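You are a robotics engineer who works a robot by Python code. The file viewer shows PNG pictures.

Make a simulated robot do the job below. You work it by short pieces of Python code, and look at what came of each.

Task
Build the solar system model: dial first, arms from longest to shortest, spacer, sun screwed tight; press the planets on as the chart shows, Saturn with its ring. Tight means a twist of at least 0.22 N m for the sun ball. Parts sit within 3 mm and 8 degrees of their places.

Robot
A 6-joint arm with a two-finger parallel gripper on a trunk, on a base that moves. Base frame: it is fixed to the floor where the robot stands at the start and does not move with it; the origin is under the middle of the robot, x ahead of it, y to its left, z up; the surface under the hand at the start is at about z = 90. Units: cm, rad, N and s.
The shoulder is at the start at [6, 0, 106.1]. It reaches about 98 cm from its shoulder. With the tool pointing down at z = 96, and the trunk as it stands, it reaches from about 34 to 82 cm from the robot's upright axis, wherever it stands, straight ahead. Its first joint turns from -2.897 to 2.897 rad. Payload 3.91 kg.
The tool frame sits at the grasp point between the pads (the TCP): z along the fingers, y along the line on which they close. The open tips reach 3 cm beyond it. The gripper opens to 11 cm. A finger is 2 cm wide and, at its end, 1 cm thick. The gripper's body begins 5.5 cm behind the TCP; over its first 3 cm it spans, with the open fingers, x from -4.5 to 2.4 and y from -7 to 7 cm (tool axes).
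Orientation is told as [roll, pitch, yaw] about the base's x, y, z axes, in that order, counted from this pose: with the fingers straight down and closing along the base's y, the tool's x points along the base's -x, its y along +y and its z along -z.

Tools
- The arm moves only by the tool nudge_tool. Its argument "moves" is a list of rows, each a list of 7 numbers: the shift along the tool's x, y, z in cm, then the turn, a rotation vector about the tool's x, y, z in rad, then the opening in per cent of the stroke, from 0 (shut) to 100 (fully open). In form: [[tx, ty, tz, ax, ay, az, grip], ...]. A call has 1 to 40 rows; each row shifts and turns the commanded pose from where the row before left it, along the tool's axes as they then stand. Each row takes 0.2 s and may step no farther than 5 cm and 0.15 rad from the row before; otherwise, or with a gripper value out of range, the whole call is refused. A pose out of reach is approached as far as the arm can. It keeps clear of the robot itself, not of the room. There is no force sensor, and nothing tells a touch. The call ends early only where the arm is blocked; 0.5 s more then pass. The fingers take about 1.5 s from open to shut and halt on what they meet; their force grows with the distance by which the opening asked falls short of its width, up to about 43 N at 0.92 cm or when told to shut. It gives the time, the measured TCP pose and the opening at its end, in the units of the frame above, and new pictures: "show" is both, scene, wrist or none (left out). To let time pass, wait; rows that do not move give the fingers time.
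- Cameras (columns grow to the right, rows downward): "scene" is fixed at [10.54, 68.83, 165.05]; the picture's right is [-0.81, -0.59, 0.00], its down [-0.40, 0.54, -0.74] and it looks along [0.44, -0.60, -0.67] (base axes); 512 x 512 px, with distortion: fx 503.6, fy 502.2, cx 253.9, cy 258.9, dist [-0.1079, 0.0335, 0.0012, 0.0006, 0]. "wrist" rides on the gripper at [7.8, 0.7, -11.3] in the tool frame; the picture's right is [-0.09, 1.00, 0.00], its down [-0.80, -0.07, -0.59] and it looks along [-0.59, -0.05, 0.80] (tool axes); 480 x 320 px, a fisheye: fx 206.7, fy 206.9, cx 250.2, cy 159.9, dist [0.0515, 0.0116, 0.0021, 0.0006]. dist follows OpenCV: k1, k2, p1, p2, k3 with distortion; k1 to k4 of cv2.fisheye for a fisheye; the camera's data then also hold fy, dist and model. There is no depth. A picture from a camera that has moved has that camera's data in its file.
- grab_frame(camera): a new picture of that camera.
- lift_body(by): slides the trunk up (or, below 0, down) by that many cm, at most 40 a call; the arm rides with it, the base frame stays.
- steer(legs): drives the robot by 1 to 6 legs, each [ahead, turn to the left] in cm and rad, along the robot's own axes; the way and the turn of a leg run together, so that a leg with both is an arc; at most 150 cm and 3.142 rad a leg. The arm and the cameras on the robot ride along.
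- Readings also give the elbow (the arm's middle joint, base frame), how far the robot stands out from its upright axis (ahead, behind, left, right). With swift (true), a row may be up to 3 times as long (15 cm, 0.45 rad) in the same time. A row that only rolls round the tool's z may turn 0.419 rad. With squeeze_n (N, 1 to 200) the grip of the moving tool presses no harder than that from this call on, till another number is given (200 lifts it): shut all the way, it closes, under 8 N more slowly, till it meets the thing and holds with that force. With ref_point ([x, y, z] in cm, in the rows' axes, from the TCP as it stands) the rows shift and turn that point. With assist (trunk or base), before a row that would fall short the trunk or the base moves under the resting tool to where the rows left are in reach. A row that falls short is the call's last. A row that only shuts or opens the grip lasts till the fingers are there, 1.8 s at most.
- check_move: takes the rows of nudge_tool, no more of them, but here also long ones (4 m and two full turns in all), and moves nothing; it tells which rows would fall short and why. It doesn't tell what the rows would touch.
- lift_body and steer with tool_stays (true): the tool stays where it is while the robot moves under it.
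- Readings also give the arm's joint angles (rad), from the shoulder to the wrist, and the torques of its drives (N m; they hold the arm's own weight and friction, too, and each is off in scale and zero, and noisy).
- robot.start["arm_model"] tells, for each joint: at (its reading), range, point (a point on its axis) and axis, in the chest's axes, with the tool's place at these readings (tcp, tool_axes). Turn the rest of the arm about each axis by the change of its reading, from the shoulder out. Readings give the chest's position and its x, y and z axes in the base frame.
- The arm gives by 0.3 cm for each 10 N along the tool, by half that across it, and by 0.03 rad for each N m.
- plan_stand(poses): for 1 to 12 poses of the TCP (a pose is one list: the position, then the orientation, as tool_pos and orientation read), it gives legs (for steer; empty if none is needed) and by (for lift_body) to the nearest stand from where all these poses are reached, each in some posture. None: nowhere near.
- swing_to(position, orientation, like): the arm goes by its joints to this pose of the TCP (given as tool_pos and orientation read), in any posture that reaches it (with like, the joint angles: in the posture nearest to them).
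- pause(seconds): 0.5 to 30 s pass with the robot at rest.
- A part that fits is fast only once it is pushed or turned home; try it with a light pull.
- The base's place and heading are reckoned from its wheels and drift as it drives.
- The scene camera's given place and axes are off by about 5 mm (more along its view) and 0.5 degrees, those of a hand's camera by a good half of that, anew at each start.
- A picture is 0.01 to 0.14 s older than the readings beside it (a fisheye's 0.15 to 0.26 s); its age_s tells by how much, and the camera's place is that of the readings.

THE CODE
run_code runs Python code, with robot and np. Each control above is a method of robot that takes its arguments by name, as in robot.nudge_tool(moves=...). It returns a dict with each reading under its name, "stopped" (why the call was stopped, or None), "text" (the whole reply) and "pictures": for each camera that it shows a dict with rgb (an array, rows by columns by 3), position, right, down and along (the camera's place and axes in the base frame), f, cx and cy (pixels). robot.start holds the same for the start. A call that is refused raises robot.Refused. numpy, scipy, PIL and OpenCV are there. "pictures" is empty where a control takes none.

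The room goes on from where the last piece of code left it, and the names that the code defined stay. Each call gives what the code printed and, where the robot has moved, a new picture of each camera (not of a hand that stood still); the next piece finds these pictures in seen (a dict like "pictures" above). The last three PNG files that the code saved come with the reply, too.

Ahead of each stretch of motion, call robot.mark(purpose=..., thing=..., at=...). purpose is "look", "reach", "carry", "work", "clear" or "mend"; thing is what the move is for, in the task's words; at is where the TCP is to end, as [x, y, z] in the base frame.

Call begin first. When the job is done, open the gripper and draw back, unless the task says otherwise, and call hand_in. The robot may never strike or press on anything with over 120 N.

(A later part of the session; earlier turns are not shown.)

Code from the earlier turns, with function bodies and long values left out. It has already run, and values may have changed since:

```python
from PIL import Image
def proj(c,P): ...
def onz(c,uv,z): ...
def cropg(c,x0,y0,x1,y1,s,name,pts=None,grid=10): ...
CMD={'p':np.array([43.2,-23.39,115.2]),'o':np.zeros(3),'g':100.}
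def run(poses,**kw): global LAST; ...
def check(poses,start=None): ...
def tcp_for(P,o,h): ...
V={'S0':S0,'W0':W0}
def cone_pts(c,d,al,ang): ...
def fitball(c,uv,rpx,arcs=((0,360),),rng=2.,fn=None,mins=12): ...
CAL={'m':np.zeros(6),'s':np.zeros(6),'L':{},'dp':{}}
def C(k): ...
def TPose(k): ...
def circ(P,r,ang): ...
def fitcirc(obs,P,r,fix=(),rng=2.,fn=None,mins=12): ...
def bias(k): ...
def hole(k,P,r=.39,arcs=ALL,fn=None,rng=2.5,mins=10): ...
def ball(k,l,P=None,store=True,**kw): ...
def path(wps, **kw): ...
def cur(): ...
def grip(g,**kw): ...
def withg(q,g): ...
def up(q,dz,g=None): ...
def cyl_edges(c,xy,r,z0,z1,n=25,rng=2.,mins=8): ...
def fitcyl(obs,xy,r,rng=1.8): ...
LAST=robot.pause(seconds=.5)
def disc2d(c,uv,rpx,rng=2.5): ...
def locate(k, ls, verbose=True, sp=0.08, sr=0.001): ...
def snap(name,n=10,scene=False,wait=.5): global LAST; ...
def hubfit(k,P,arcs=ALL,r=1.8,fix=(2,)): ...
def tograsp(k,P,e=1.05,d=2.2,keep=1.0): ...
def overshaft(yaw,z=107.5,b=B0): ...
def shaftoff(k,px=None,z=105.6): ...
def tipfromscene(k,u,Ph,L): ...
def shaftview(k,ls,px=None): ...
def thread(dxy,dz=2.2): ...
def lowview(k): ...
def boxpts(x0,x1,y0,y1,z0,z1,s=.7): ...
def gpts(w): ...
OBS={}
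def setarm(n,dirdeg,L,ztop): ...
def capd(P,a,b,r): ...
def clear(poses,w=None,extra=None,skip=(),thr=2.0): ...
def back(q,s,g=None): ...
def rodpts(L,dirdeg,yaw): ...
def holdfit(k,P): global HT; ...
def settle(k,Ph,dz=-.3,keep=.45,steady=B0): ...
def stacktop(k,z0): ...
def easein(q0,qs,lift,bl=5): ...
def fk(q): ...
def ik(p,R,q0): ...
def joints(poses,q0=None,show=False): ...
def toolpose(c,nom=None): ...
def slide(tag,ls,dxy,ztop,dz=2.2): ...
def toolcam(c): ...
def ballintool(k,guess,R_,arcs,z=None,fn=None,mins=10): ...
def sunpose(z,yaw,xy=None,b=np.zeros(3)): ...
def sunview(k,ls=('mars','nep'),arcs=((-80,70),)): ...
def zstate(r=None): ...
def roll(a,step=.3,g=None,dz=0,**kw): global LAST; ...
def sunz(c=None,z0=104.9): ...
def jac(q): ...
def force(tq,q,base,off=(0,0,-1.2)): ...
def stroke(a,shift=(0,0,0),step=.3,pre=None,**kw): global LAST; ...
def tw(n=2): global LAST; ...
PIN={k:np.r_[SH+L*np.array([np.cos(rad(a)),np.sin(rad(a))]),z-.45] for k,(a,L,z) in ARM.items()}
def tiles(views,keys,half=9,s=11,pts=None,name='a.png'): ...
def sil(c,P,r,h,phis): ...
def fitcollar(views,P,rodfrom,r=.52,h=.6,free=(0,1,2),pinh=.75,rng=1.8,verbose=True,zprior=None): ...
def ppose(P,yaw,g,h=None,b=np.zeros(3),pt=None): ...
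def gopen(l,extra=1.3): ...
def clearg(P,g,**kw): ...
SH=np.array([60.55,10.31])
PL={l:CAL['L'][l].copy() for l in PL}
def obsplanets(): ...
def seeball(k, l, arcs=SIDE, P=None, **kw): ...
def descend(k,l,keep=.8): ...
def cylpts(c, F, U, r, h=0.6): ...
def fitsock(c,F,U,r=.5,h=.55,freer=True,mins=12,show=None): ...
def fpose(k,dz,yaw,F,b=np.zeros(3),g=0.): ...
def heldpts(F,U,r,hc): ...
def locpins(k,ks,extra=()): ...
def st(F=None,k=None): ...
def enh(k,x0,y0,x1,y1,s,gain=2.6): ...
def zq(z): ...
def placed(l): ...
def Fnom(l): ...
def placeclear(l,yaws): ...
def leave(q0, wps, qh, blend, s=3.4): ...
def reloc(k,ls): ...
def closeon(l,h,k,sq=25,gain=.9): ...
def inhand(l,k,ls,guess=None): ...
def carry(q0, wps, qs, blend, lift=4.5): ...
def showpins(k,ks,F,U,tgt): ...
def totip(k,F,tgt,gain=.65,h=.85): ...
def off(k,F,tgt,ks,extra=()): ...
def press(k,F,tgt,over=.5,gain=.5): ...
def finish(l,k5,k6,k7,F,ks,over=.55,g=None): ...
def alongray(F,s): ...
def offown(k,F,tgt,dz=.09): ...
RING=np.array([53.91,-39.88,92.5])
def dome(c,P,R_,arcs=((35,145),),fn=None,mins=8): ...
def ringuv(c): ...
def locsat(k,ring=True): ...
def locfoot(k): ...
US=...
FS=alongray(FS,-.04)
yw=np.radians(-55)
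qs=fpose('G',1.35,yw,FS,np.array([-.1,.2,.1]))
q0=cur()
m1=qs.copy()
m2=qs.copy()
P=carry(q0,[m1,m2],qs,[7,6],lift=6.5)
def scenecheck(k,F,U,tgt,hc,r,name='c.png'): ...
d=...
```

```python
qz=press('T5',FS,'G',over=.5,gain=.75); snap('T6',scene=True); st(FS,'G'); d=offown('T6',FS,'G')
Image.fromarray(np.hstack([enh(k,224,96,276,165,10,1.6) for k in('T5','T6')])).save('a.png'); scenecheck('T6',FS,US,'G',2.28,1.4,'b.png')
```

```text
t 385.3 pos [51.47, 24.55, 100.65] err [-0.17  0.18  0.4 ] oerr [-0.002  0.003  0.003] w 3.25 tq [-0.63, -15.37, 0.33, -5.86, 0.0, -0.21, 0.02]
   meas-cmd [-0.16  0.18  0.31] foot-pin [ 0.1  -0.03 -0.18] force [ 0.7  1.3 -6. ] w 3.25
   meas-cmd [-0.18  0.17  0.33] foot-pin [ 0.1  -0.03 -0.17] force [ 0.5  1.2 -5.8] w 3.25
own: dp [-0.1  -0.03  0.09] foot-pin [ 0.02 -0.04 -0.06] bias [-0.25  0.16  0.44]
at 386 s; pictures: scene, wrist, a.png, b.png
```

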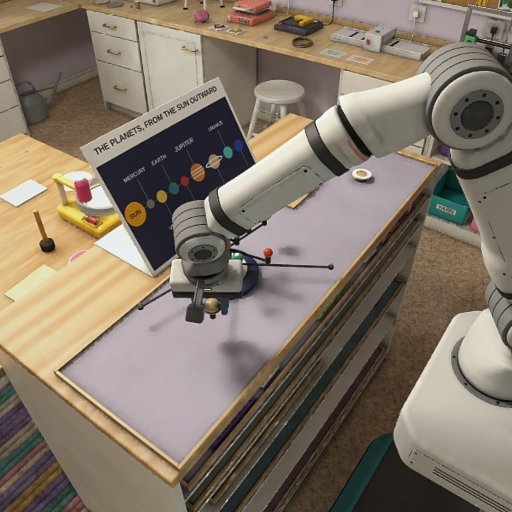

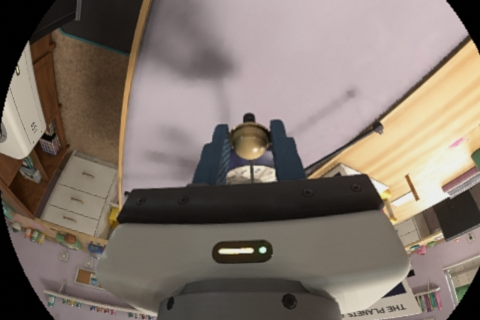

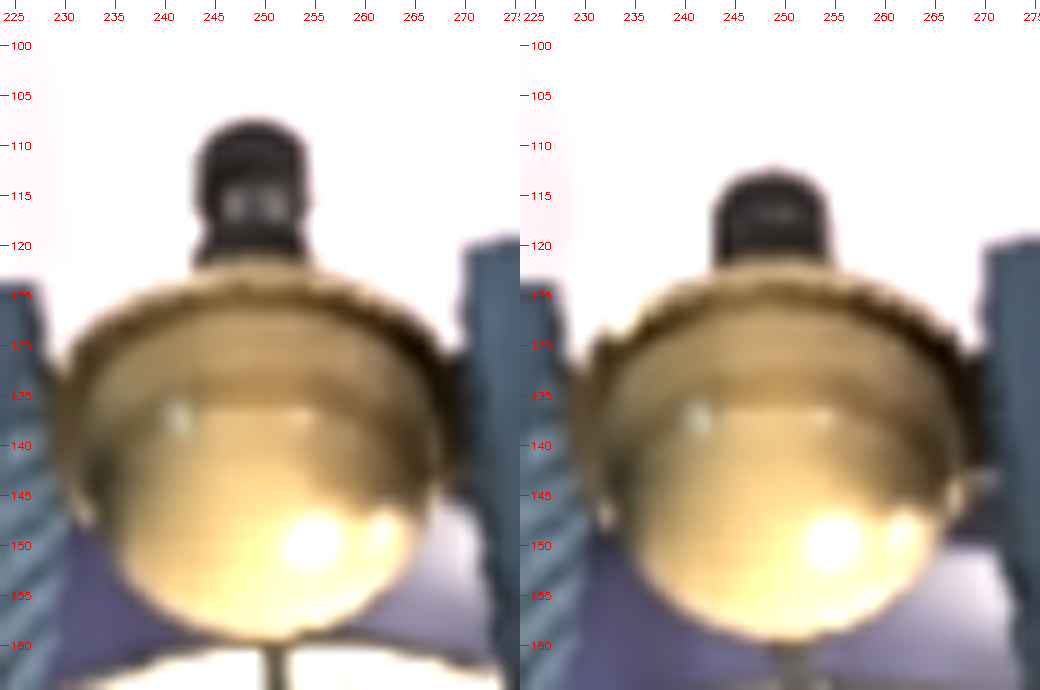

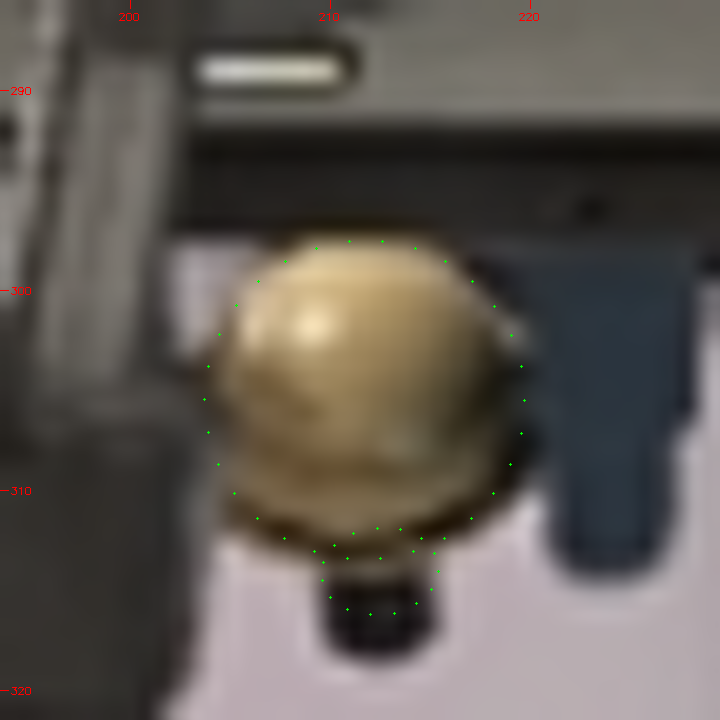

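```python
run([up(qz,-.36),up(qz,-.25)]); robot.mark(purpose='clear',thing='Saturn',at=list(back(qz,6)[:3].round(1)))
grip(42.7); snap('T7',scene=True); placed('sat'); d=offown('T7',FS,'G')
Image.fromarray(np.hstack([enh(k,224,96,276,165,10,1.6) for k in('T6','T7')])).save('a.png')
SAT=PIN['G']+[0,0,2.28]; u,e=dome(C('T7'),SAT,1.41); print(onz(C('T7'),u,SAT[2])-SAT)
for i in range(12): OBS.pop('ring%d'%i,None)
rc=circ(RING-[0,0,.2],2.3,np.linspace(0,2*np.pi,25))
for i in range(24): OBS['ring%d'%i]=(rc[i],rc[i+1],.2)
g=round(6.4/.11,1); o=np.array([0,0,np.radians(-50)]); HRG=np.array([0,0,2.1]); qg=np.r_[tcp_for(RING,o,HRG)-[0,.15,.08],o,g]; qh=up(qg,2.4); q0=cur()
w2=q0.copy(); w2[:3]=[47.5,15,107]; w2[4]=-.22; w2[6]=g; w3=w2.copy(); w3[:3]=[47.3,2,107]; w3[4]=-.16; w4=up(qh,3.5); w4[:2]+=[-.3,2]
P=leave(q0,[w2,w3,w4],qh,[5,6,4],s=3.6); print(P[:,[0,1,2,4,5]].round(1)); clear(P,thr=2.6); Q=joints(P); check(P)
s_=dict(CMD); CMD.update(p=qh[:3],o=qh[3:6],g=g); clear([qg],thr=1.2); CMD.update(s_)
```

```text
t 386.3 pos [51.48, 24.55, 100.67] err [-0.16  0.18  0.17] oerr [-0.002  0.002  0.002] w 3.25 tq [-0.08, -17.33, 0.33, -7.22, 0.07, 0.07, 0.0]
t 386.9 pos [51.49, 24.56, 100.64] err [-0.15  0.19  0.14] oerr [-0.002  0.004  0.002] w 4.75 tq [0.1, -17.6, 0.37, -7.28, -0.23, 0.15, -0.03]
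own: dp [-0.11 -0.01  0.09] foot-pin [ 0.02  0.   -0.03] bias [-0.25  0.2   0.21]
dome [249.03 141.53] d [-0.05  0.71] 22 0.05
[[ 0.03680364 -0.07208788  0.        ]]
[[ 51.6  24.5 101.   -0.3  -1. ]
 [ 51.4  24.7 102.1  -0.3  -1. ]
 [ 51.1  25.1 104.   -0.3  -1. ]
 [ 50.8  25.3 105.6  -0.3  -1. ]
 [ 49.5  21.6 106.4  -0.2  -1. ]
 [ 48.4  17.6 106.8  -0.2  -1. ]
 [ 47.7  13.5 107.   -0.2  -1. ]
 [ 47.4   9.3 107.   -0.2  -1. ]
 [ 47.4   5.2 106.9  -0.2  -1. ]
 [ 47.6   1.  106.7  -0.2  -1. ]
 [ 48.1  -3.1 106.2  -0.1  -0.9]
 [ 48.7  -7.2 105.5  -0.1  -0.9]
 [ 49.4 -11.2 104.8  -0.1  -0.9]
 [ 50.  -15.3 104.2  -0.1  -0.9]
 [ 50.7 -19.4 103.5  -0.1  -0.9]
 [ 51.3 -23.4 102.8  -0.1  -0.9]
 [ 51.9 -27.5 102.2  -0.   -0.9]
 [ 52.6 -31.5 101.5  -0.   -0.9]
 [ 53.2 -35.6 100.8  -0.   -0.9]
 [ 53.8 -39.1  98.8   0.   -0.9]
 [ 53.9 -40.   97.4   0.   -0.9]
 [ 53.9 -40.   97.1   0.   -0.9]
 [ 53.9 -40.   96.9   0.   -0.9]]
rows 23 {('finger', 'rodG'): (2.28, 0), ('finger', 'pinG'): (1.79, 0), ('finger', 'earth'): (1.79, 6), ('finger', 'mars'): (2.31, 8), ('finger', 'sat'): (0.54, 0), ('finger', 'ring0'): (1.72, 22), ('finger', 'ring1'): (1.63, 22), ('finger', 'ring2'): (1.61, 22), ('finger', 'ring3'): (1.61, 22), ('finger', 'ring4'): (1.68, 22), ('finger', 'ring5'): (1.87, 22), ('finger', 'ring6'): (2.26, 22), ('finger', 'ring10'): (2.55, 22), ('finger', 'ring11'): (2.11, 22), ('finger', 'ring12'): (1.83, 22), ('finger', 'ring13'): (1.73, 22), ('finger', 'ring14'): (1.71, 22), ('finger', 'ring15'): (1.71, 22), ('finger', 'ring16'): (1.78, 22), ('finger', 'ring17'): (1.96, 22), ('finger', 'ring18'): (2.32, 22), ('finger', 'ring22'): (2.33, 22), ('finger', 'ring23'): (1.94, 22)}
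end [ 0.7   0.71  0.    1.42 -0.    1.01  0.18] max step [0.11 0.09 0.   0.12 0.03 0.05 0.13] min [-0.62  0.1   0.    1.41 -0.33  0.84  0.18] max [ 0.7   0.71  0.    2.1  -0.    1.04  1.76] err 0.0
every row is in reach
rows 1 {('finger', 'ring0'): (0.83, 0), ('finger', 'ring1'): (0.64, 0), ('finger', 'ring2'): (0.61, 0), ('finger', 'ring3'): (0.61, 0), ('finger', 'ring4'): (0.75, 0), ('finger', 'ring5'): (1.1, 0), ('finger', 'ring12'): (1.02, 0), ('finger', 'ring13'): (0.84, 0), ('finger', 'ring14'): (0.81, 0), ('finger', 'ring15'): (0.81, 0), ('finger', 'ring16'): (0.94, 0), ('finger', 'ring23'): (1.19, 0), ('finger', 'table'): (1.07, 0)}
at 387 s; pictures: scene, wrist, a.png
```

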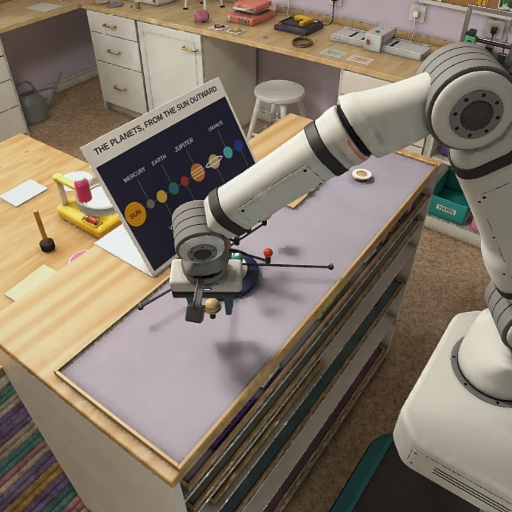

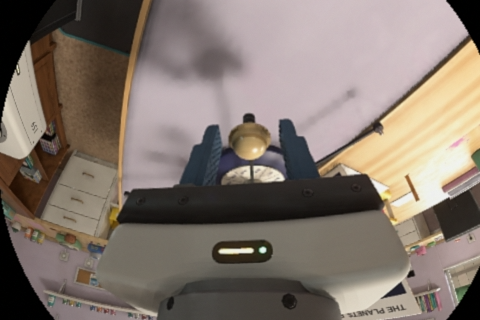

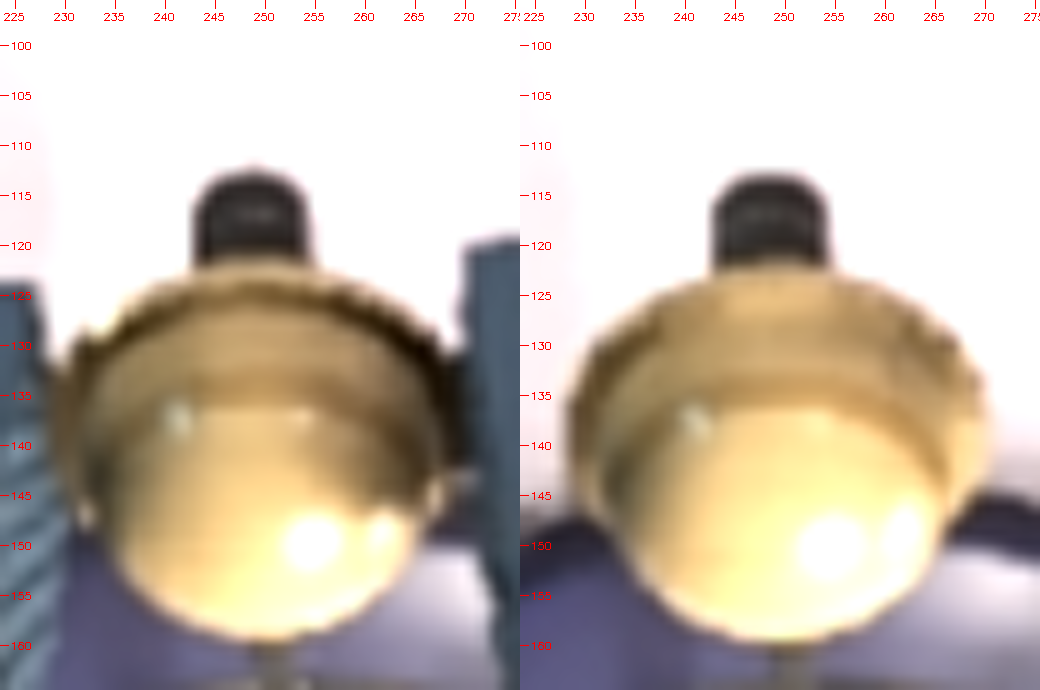

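```python
w2[2]+=1; w3[2]+=.8; P=leave(q0,[w2,w3,w4],qh,[5,6,4],s=3.6); RSK=['ring%d'%i for i in range(24)]; clear(P,thr=2.6,skip=RSK)
robot.mark(purpose='reach',thing="Saturn's ring",at=list(qg[:3].round(1)))
run(P); snap('N1',scene=True)
a=np.linspace(0,2*np.pi,36,endpoint=False); c=C('N1')
cropg(V['N1'],190,70,310,180,8,'a.png',proj(c,np.vstack([circ(RING,1.44,a),circ(RING,2.5,a)])));
def seering(k,P=None,arcs=((0,360),)):
    c=C(k); P=RING if P is None else P; p,R=TPose(k)
    xo,E,res=fitcirc([(c,arcs)],P,2.5,fix=(2,),rng=2.5,fn=lambda I:I.mean(-1)); xi,E2,res2=fitcirc([(c,((0,360),))],xo[:3],1.44,fix=(2,),rng=2.,fn=lambda I:-I.mean(-1))
    print('outer',xo.round(2),res,len(E[0]),'inner',xi.round(2),res2,len(E2[0])); h=R.T@(xi[:3]-p); print('in tool',h.round(2),(R.T@(xo[:3]-p)).round(2)); return h,np.vstack([E[0],E2[0]])
CAL['dp']['N1']=np.r_[0,0,.1,0,0,0]; h,e=seering('N1'); cropg(V['N1'],190,70,310,180,8,'b.png',e); print(bias('N1'))
```

```text
rows 23 {('finger', 'rodG'): (2.28, 0), ('finger', 'pinG'): (1.79, 0), ('finger', 'earth'): (2.57, 6), ('finger', 'sat'): (0.54, 0)}
t 392.2 pos [53.94, -39.94, 97.02] err [0.03 0.09 0.1 ] oerr [0.005 0.002 0.002] w 6.44 tq [-0.48, -22.86, 0.36, -7.85, -0.06, 0.05, 0.03]
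outer [ 53.91 -39.96  92.5    2.51] 0.14 59 inner [ 53.92 -39.95  92.5    1.44] 0.09 72
in tool [-0.02 -0.15  4.59] [-0.02 -0.16  4.59]
(array([0.09073077, 0.16702836, 0.16757486]), array([0.00496128, 0.00230209, 0.00143135]))
at 393 s; pictures: scene, wrist, a.png, b.png
```

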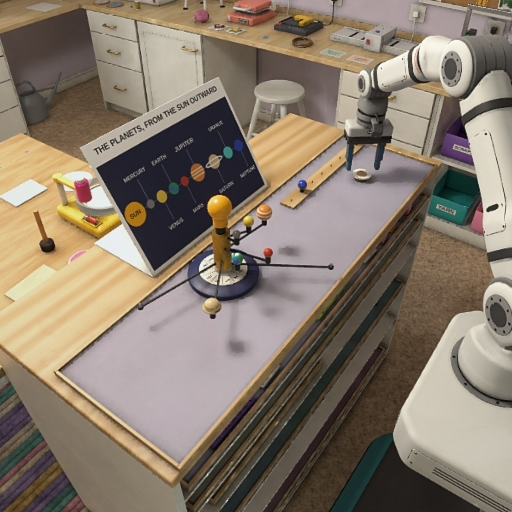

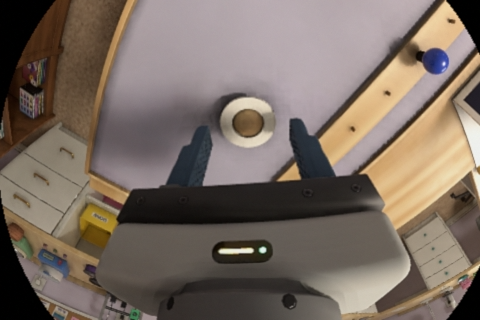

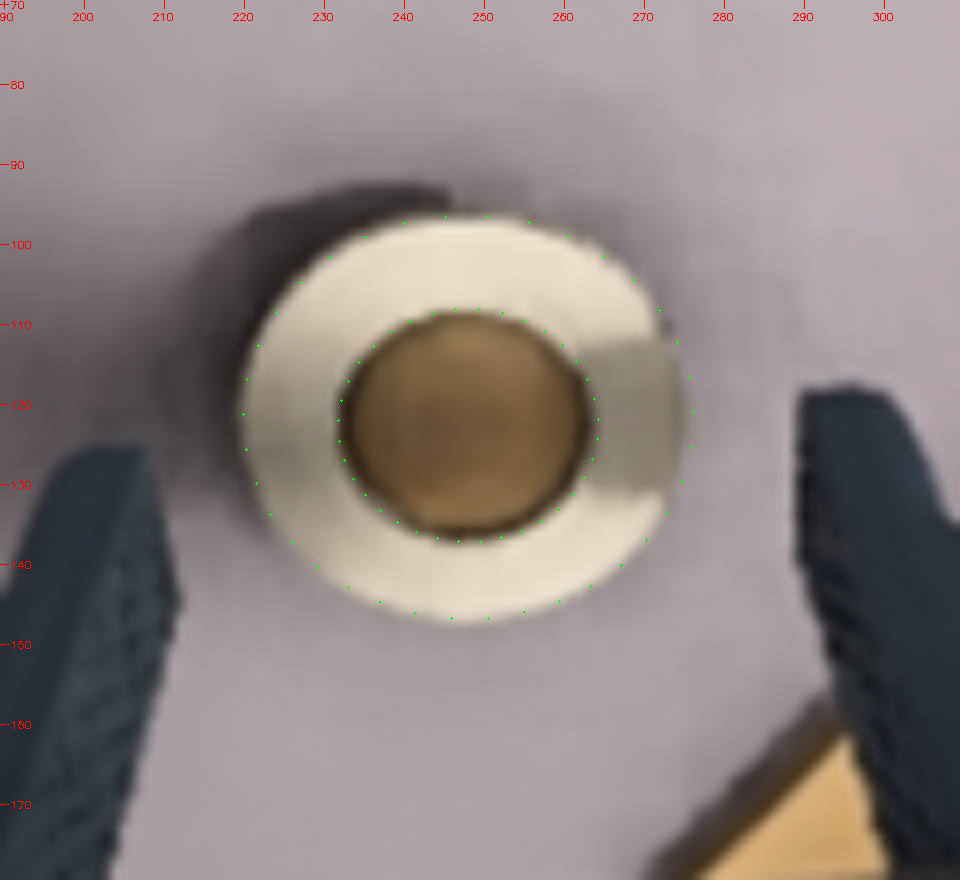

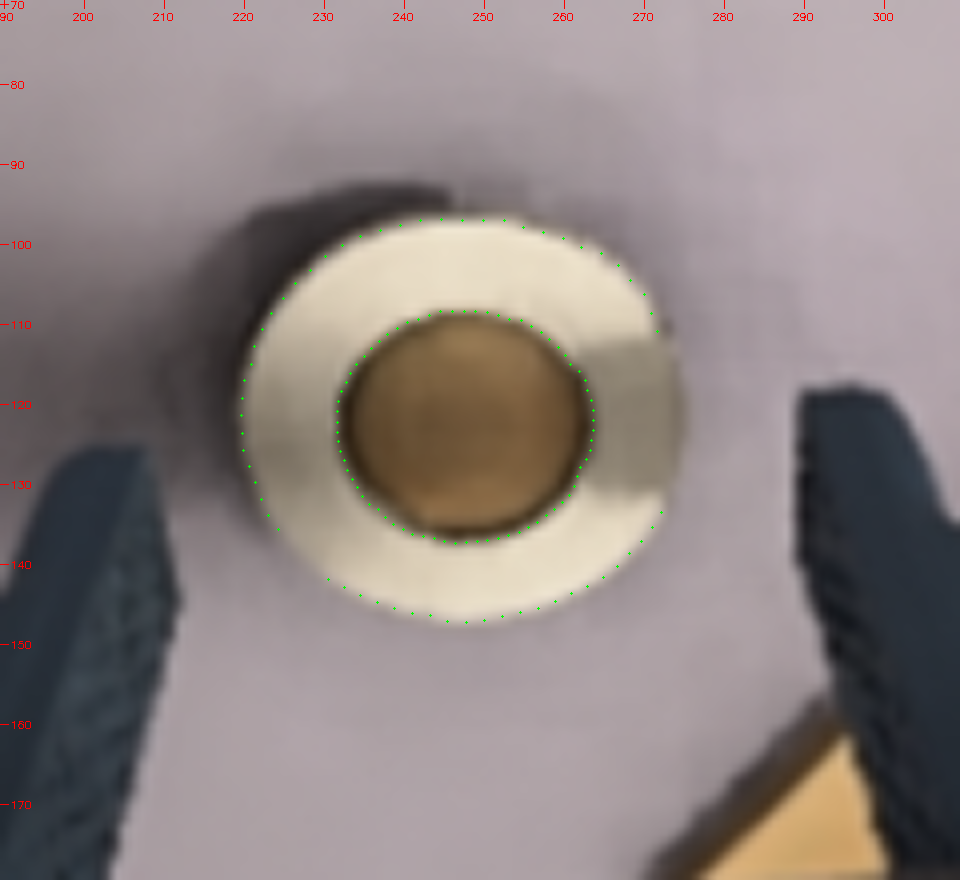

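```python
p,R=TPose('N1'); b=bias('N1')[0]; q=cur(); q[:3]=tcp_for(p+R@h,q[3:6],HRG)-.5*b-.5*np.array([.0,.17,0.1]); print('shift',(q[:3]-cur()[:3]).round(2))
q1=cur(); q1[:2]=q[:2]; q1[2]-=.6; run([q1,(q1+q)/2,up(q,.15),q]); snap('N2'); CAL['dp']['N2']=np.r_[0,0,.1,0,0,0]; h,e=seering('N2')
cropg(V['N2'],190,90,310,190,8,'a.png',e)
if abs(h[1])<.2 and abs(h[0])<.25 and abs(h[2]-2.1)<.25:
    closeon('ring',h,'N3',sq=15,gain=.7); CAL['dp']['N3']=np.r_[0,0,.1,0,0,0]; h,e=seering('N3'); cropg(V['N3'],190,90,310,190,8,'b.png',e)
```

```text
shift [-0.04 -0.09 -2.45]
t 393.8 pos [53.96, -39.93, 94.47] err [0.09 0.19 0.  ] oerr [0.005 0.001 0.002] w 6.44 tq [0.01, -22.73, 0.39, -7.21, 0.03, 0.03, 0.03]
outer [ 53.91 -39.88  92.5    2.51] 0.23 55 inner [ 53.92 -39.88  92.5    1.44] 0.09 72
in tool [ 0.   -0.05  2.05] [ 0.01 -0.05  2.05]
t 395.9 pos [53.98, -39.9, 94.52] err [0.11 0.22 0.05] oerr [0.005 0.002 0.002] w 4.86 tq [-0.44, -23.17, 0.67, -7.01, -0.04, 0.06, 0.07]
outer [ 54.01 -39.9   92.5    2.5 ] 0.22 55 inner [ 54.01 -39.9   92.5    1.44] 0.14 72
in tool [-0.04 -0.    2.09] [-0.04  0.    2.09]
at 396 s; pictures: scene, wrist, a.png, b.png
```

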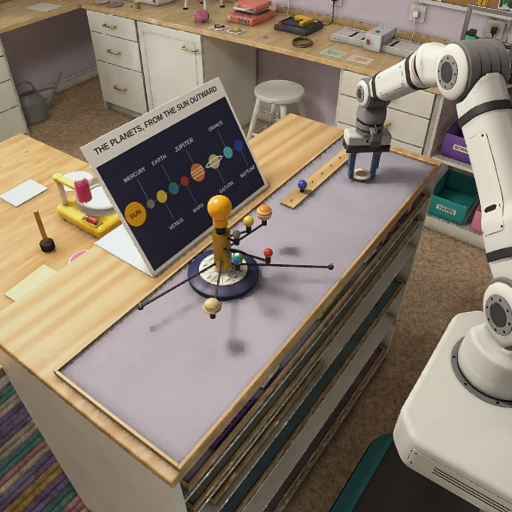

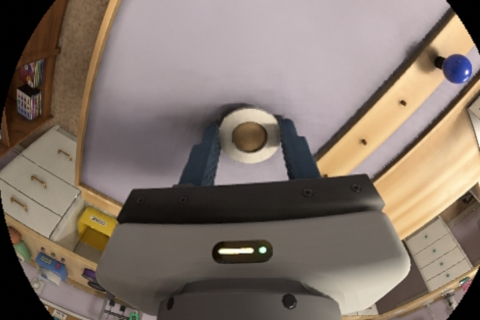

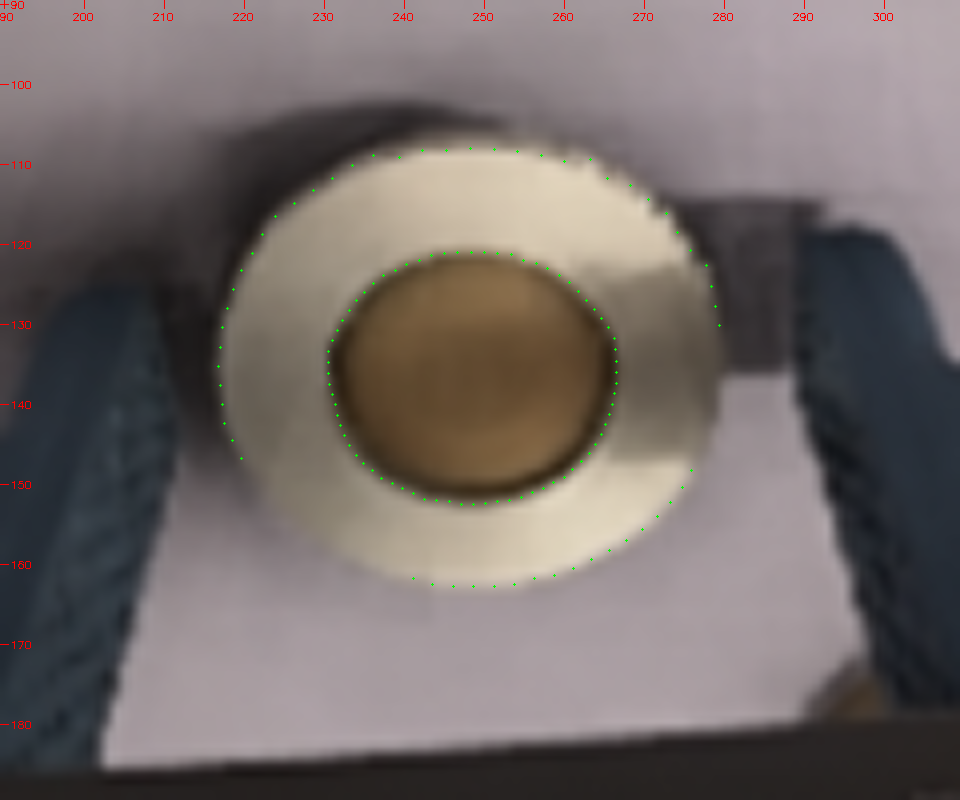

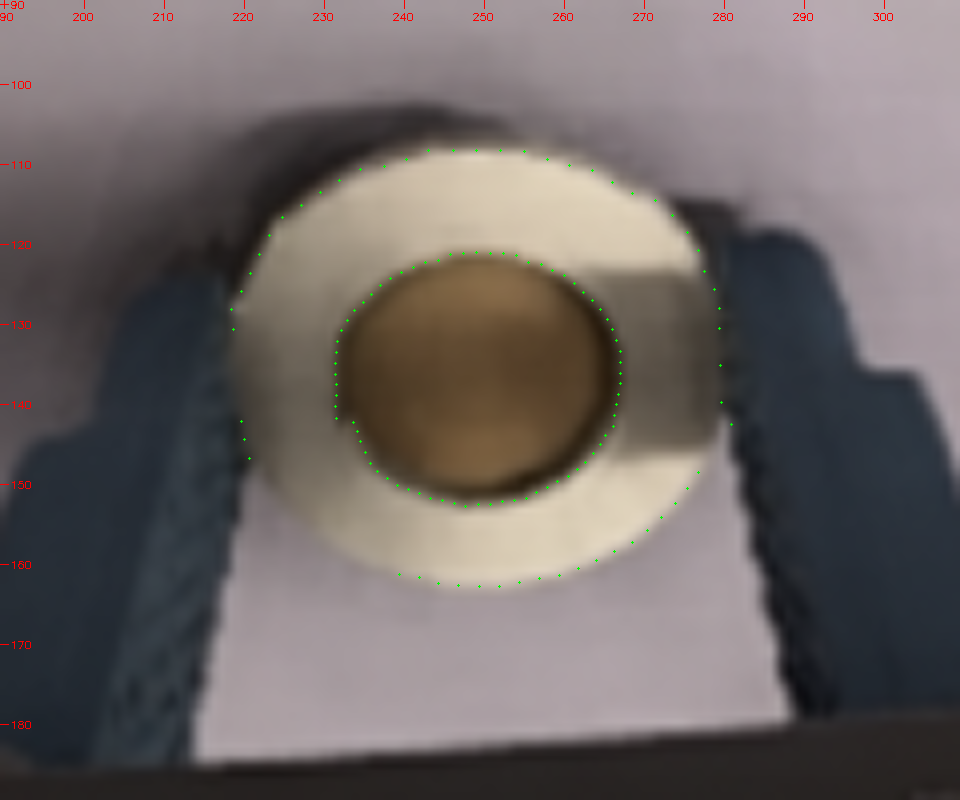

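```python
HRG=h.copy()
for k in RSK: OBS.pop(k,None)
OBS['ped']=(RING-[0,0,1.2],)*2+(1.0,)
a12=np.linspace(0,2*np.pi,24,endpoint=False); ringpts=np.vstack([circ(HRG+[0,0,z],r,a12) for z in(0,.4) for r in(1.44,2.5)])
o=np.array([0,0,np.radians(-40)]); qs=np.r_[tcp_for(SAT+[0,0,2.3],o,HRG)-[-.2,.18,.15],o,0]; q0=cur()
m1=qs.copy(); m1[:3]=[47.3,2,107.5]; m1[5]=np.radians(-42); m2=qs.copy(); m2[:3]=[47.6,16,108]
a=up(q0,1.0); P=path([up(q0,5),m1,m2,up(qs,2.6),up(qs,.9)],blend=[3,7,5,2.5],acc=1.5,start=dict(p=a[:3],o=a[3:6],g=0)); P=np.vstack([[up(q0,.3)],[a],P,[up(qs,.4)],[up(qs,.12)],[qs]])
print(P[:,[0,1,2,5]].round(1)); clear(P,w=5,extra=ringpts,thr=2.6); Q=joints(P); check(P)
```

```text
[[ 53.9 -40.1  94.8  -0.9]
 [ 53.9 -40.1  95.5  -0.9]
 [ 53.9 -40.1  96.8  -0.9]
 [ 53.6 -38.4  99.7  -0.9]
 [ 53.  -34.5 100.5  -0.9]
 [ 52.4 -30.6 101.3  -0.8]
 [ 51.8 -26.6 102.   -0.8]
 [ 51.1 -22.7 102.8  -0.8]
 [ 50.5 -18.7 103.5  -0.8]
 [ 49.9 -14.8 104.3  -0.8]
 [ 49.3 -10.8 105.1  -0.8]
 [ 48.7  -6.9 105.8  -0.8]
 [ 48.1  -2.9 106.5  -0.7]
 [ 47.7   1.1 107.1  -0.7]
 [ 47.5   5.1 107.5  -0.7]
 [ 47.5   9.2 107.8  -0.7]
 [ 47.6  13.2 107.8  -0.7]
 [ 48.5  17.2 107.5  -0.7]
 [ 50.2  20.8 106.7  -0.7]
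 [ 51.8  23.7 105.4  -0.7]
 [ 51.9  23.9 104.1  -0.7]
 [ 51.9  23.9 103.6  -0.7]
 [ 51.9  23.9 103.3  -0.7]
 [ 51.9  23.9 103.2  -0.7]]
rows 24 {('finger', 'sat'): (1.09, 23), ('finger', 'ped'): (1.33, 0), ('finger', 'table'): (1.09, 0), ('held', 'sat'): (0.41, 23), ('held', 'ped'): (0.39, 0), ('held', 'table'): (1.6, 0)}
end [-0.48  0.4   0.    1.77  0.    0.97  1.18] max step [0.1  0.08 0.   0.11 0.01 0.03 0.09] min [-0.48  0.13  0.    1.42 -0.    0.94  0.17] max [0.7  0.74 0.   2.04 0.   1.04 1.18] err 0.0
every row is in reach
at 396 s; pictures: scene, wrist
```

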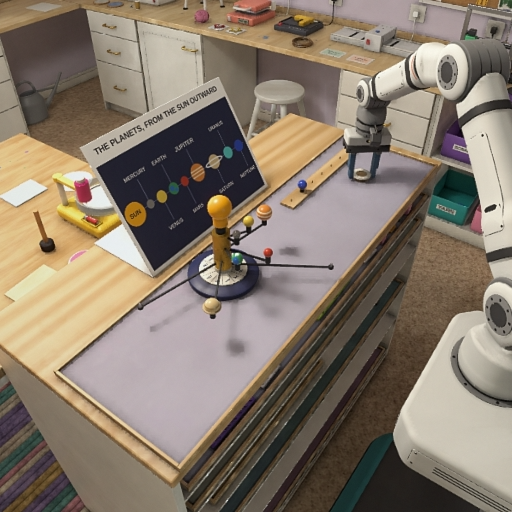

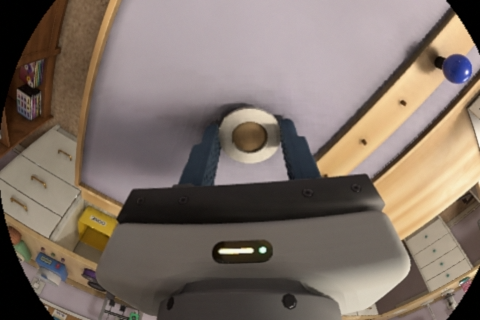

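```python
robot.mark(purpose='carry',thing="Saturn's ring",at=list(up(qs,-2.1)[:3].round(1)))
run(P); snap('N4',scene=True); CAL['dp']['N4']=np.r_[-.06,0,.09,0,0,0]
def showring(k,name='a.png'):
    c=C(k); p,R=TPose(k); a=np.linspace(0,2*np.pi,36,endpoint=False); dd=SAT-c['position']; dist=np.linalg.norm(dd); Hw=p+R@HRG
    pts=np.vstack([cone_pts(c,dd/dist,np.arcsin(1.41/dist),a),proj(c,circ(SAT-[0,0,.28],1.69,a)),proj(toolcam(V[k]),np.vstack([circ(HRG,1.44,a),circ(HRG,2.5,a)]))])
    Image.fromarray(np.hstack([cropg(V[k],208,88,292,172,8,None,None),cropg(V[k],208,88,292,172,8,None,pts)])).save(name)
    cs=C('S'+k); u=proj(cs,SAT)[0]; dd=SAT-cs['position']; dist=np.linalg.norm(dd)
    cropg(V['S'+k],u[0]-24,u[1]-26,u[0]+24,u[1]+18,16,'b.png',np.vstack([cone_pts(cs,dd/dist,1.41/dist,a),proj(cs,circ(Hw,2.5,a))])); print('ring-sat',(Hw-SAT).round(2))
showring('N4')
```

```text
t 401.5 pos [51.81, 23.82, 103.23] err [-0.11 -0.04  0.01] oerr [0.001 0.    0.001] w 4.85 tq [0.4, -17.89, 0.41, -7.23, 0.02, 0.01, -0.02]
ring-sat [ 0.05 -0.15  2.26]
at 402 s; pictures: scene, wrist, a.png, b.png
```

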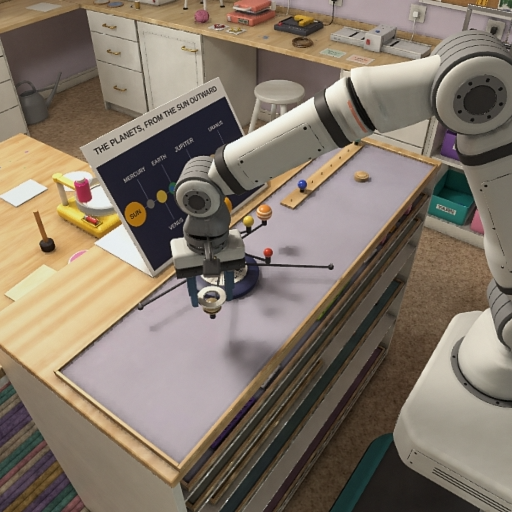

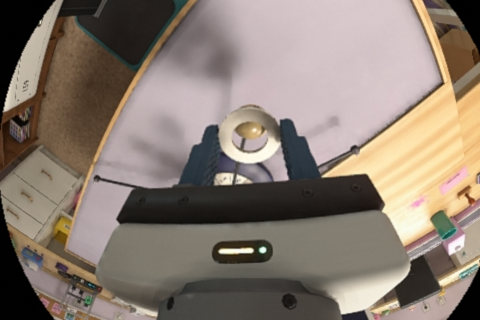

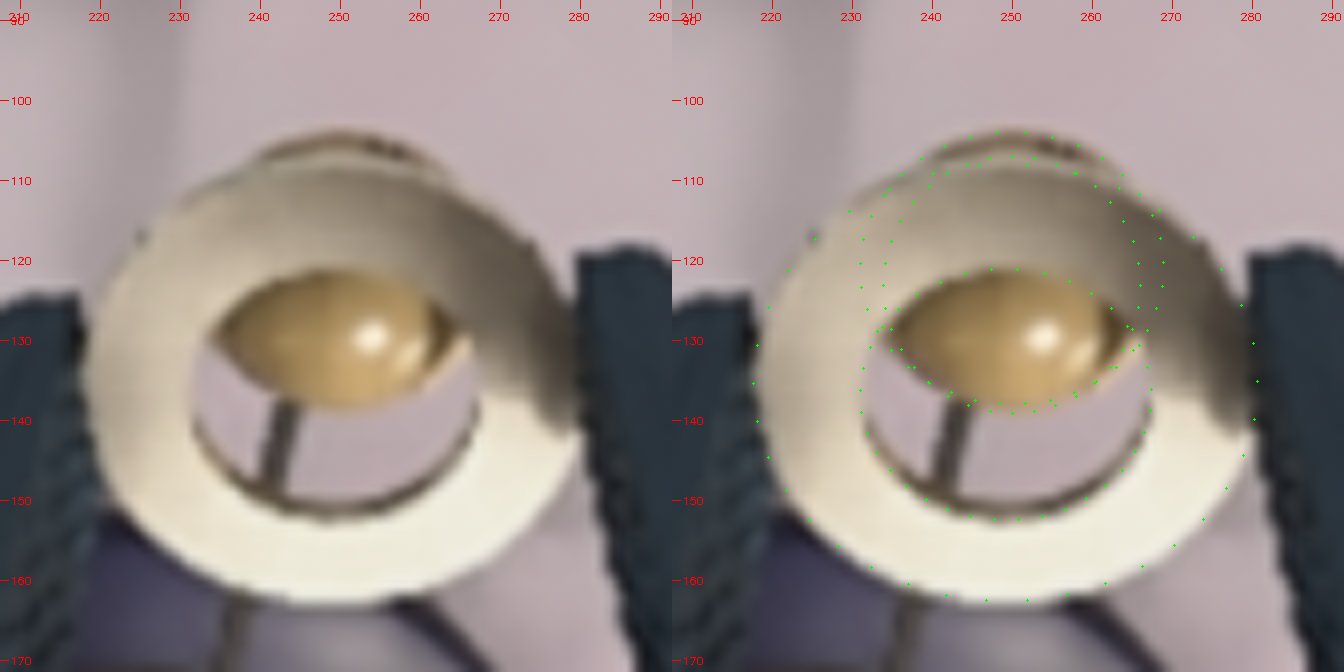

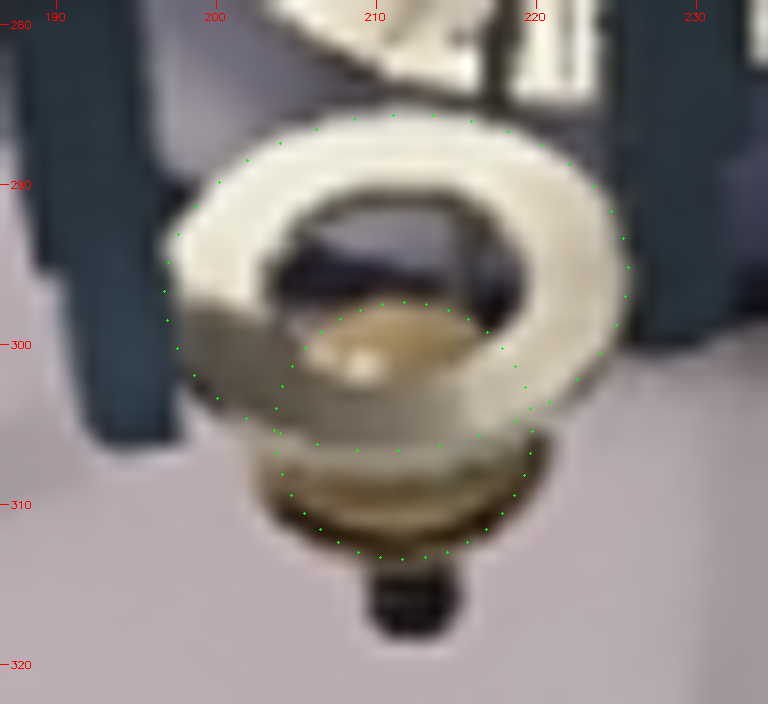

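```python
CAL['L']['satp']=SAT
def locring(k,arcs=((45,135),)):
    CAL['dp'].pop(k,None); c=C(k); V[k]['lm']={}
    for n in 'FA':
        x=fitcollar([k],PIN[n],SH,r=.52,free=(0,1),verbose=False); V[k]['lm']['pin'+n]=proj(c,x[:3])[0]
    u,e=dome(c,SAT,1.41,arcs=arcs); V[k]['lm']['satp']=u; locate(k,[]); p,R=TPose(k); d1=p+R@HRG-SAT
    dp=CAL['dp'][k].copy(); CAL['dp'][k]=np.r_[0,0,.09,0,0,0]; p,R=TPose(k); d2=p+R@HRG-onz(C(k),u,SAT[2])[0]; CAL['dp'][k]=dp
    print('ring-sat',d1.round(2),'own',d2.round(2)); return (d1+d2)/2
d=locring('N4'); TQ0=np.array(LAST['joint torques'])
if np.linalg.norm(d[:2])<.35:
    robot.mark(purpose='work',thing="Saturn's ring",at=list(up(qs,-2.1)[:3].round(1)))
    q=cur(); q[:2]-=.6*d[:2]; dz=1.2-d[2]+.02; run([up(q,dz*.3),up(q,dz*.7),up(q,dz)]); snap('N5',scene=True); d=locring('N5'); showring('N5'); st()
```

```text
dome [250.26 122.89] d [ 0.72 -0.29] 18 0.12
N4 dp [-0.04 -0.04  0.05] res [ 0.1 -0.1  0.   0.1 -0.1  0. ] true-cmd [-0.13 -0.01  0.07] [0.    0.001 0.003]
ring-sat [ 0.07 -0.18  2.22] own [ 0.05 -0.18  2.26]
t 403.0 pos [51.7, 23.96, 102.18] err [-0.19 -0.01 -0.03] oerr [0.001 0.    0.001] w 4.85 tq [0.07, -17.33, 0.39, -7.67, 0.06, 0.04, 0.02]
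dome [249.01 133.67] d [-0.16  2.75] 8 0.24
N5 dp [-0.11  0.12 -0.05] res [-0.2  0.8  0.2  0.7  0.1 -0.9] true-cmd [-0.3   0.23 -0.01] [ 0.    -0.005  0.003]
ring-sat [-0.13  0.15  1.12] own [-0.25  0.27  1.27]
ring-sat [-0.13  0.15  1.12]
   meas-cmd [-0.21  0.07  0.02] foot-pin  force [-0.1  0.   0.1] w 4.85
at 404 s; pictures: scene, wrist, a.png, b.png
```

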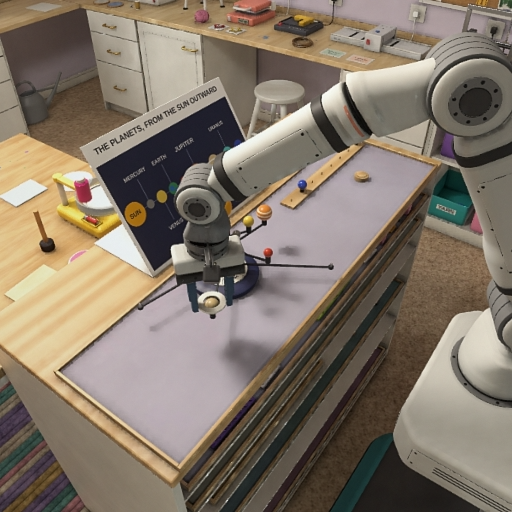

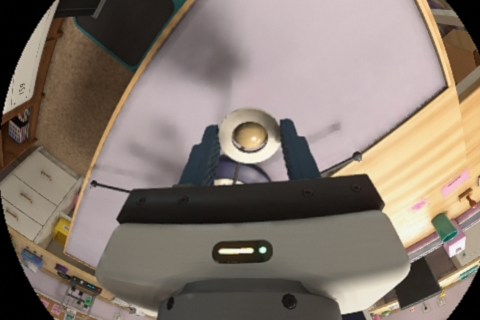

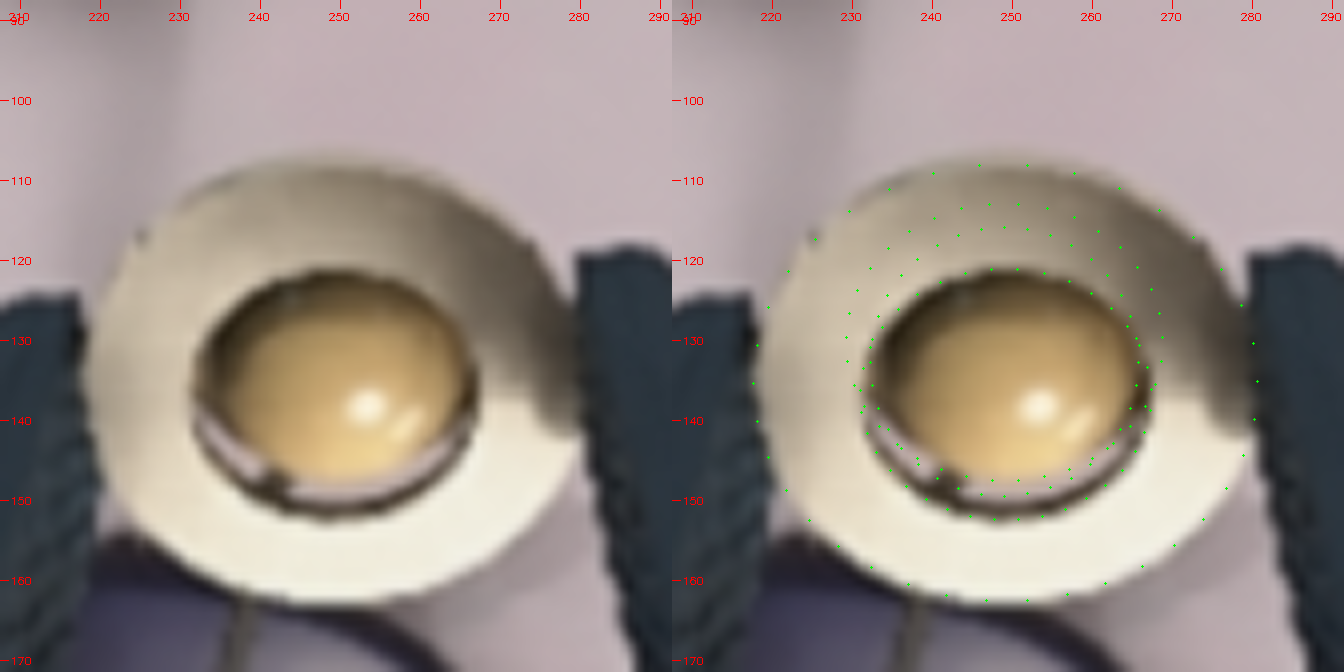

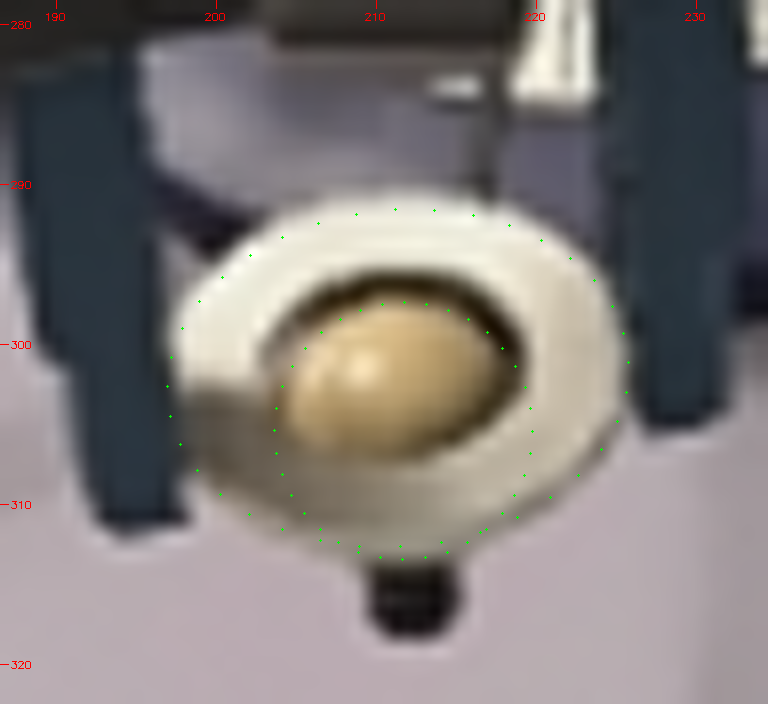

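```python
_dome=dome
def locring(k,arcs=((45,112),(128,140))):
    CAL['dp'].pop(k,None); c=C(k); V[k]['lm']={}
    for n in 'FA':
        x=fitcollar([k],PIN[n],SH,r=.52,free=(0,1),verbose=False); V[k]['lm']['pin'+n]=proj(c,x[:3])[0]
    u,e=dome(c,SAT,1.41,arcs=arcs,fn=lambda I:I[...,0]-I[...,2]); V[k]['lm']['satp']=u; locate(k,[]); p,R=TPose(k); d1=p+R@HRG-SAT
    dp=CAL['dp'][k].copy(); CAL['dp'][k]=np.r_[0,0,.09,0,0,0]; p,R=TPose(k); d2=p+R@HRG-onz(C(k),u,SAT[2])[0]; CAL['dp'][k]=dp
    print('ring-sat',d1.round(2),'own',d2.round(2)); cropg(V[k],226,115,272,158,16,'c.png',e); return (d1+d2)/2
d=locring('N4'); d=locring('N5'); showring('N5')
cs=C('SN5'); p,R=TPose('N5'); Hw=p+R@HRG
x,E,res=fitcirc([(cs,((150,390),))],Hw,2.5,fix=(2,3),fn=lambda I:I.mean(-1)); print('scene ring',(x[:3]-SAT).round(2),res,len(E[0]))
uv,al,e,res=fitball(C('SN1'),proj(cs,SAT)[0],8.1,arcs=((190,350),)); print('scene ball',(onz(cs,uv,SAT[2])[0]-SAT).round(2),al*np.linalg.norm(SAT-cs['position']))
```

```text
dome [250.8  122.67] d [ 1.27 -0.51] 17 0.11
N4 dp [-0.07 -0.07  0.08] res [ 0.2 -0.2  0.1  0.  -0.2  0.1] true-cmd [-0.16 -0.04  0.09] [0.001 0.001 0.004]
ring-sat [ 0.04 -0.22  2.24] own [ 0.04 -0.23  2.26]
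dome [249.81 130.83] d [ 0.64 -0.09] 17 0.04
N5 dp [-0.05 -0.02  0.04] res [ 0.1 -0.2  0.   0.1 -0.1  0.1] true-cmd [-0.24  0.09  0.08] [0.002 0.001 0.005]
ring-sat [-0.08  0.02  1.21] own [-0.1   0.03  1.27]
ring-sat [-0.08  0.02  1.21]
scene ring [-0.02  0.07  1.21] 0.05 47
scene ball [0.02 0.02 0.  ] 1.432598928242689
at 404 s; pictures: c.png, a.png, b.png
```

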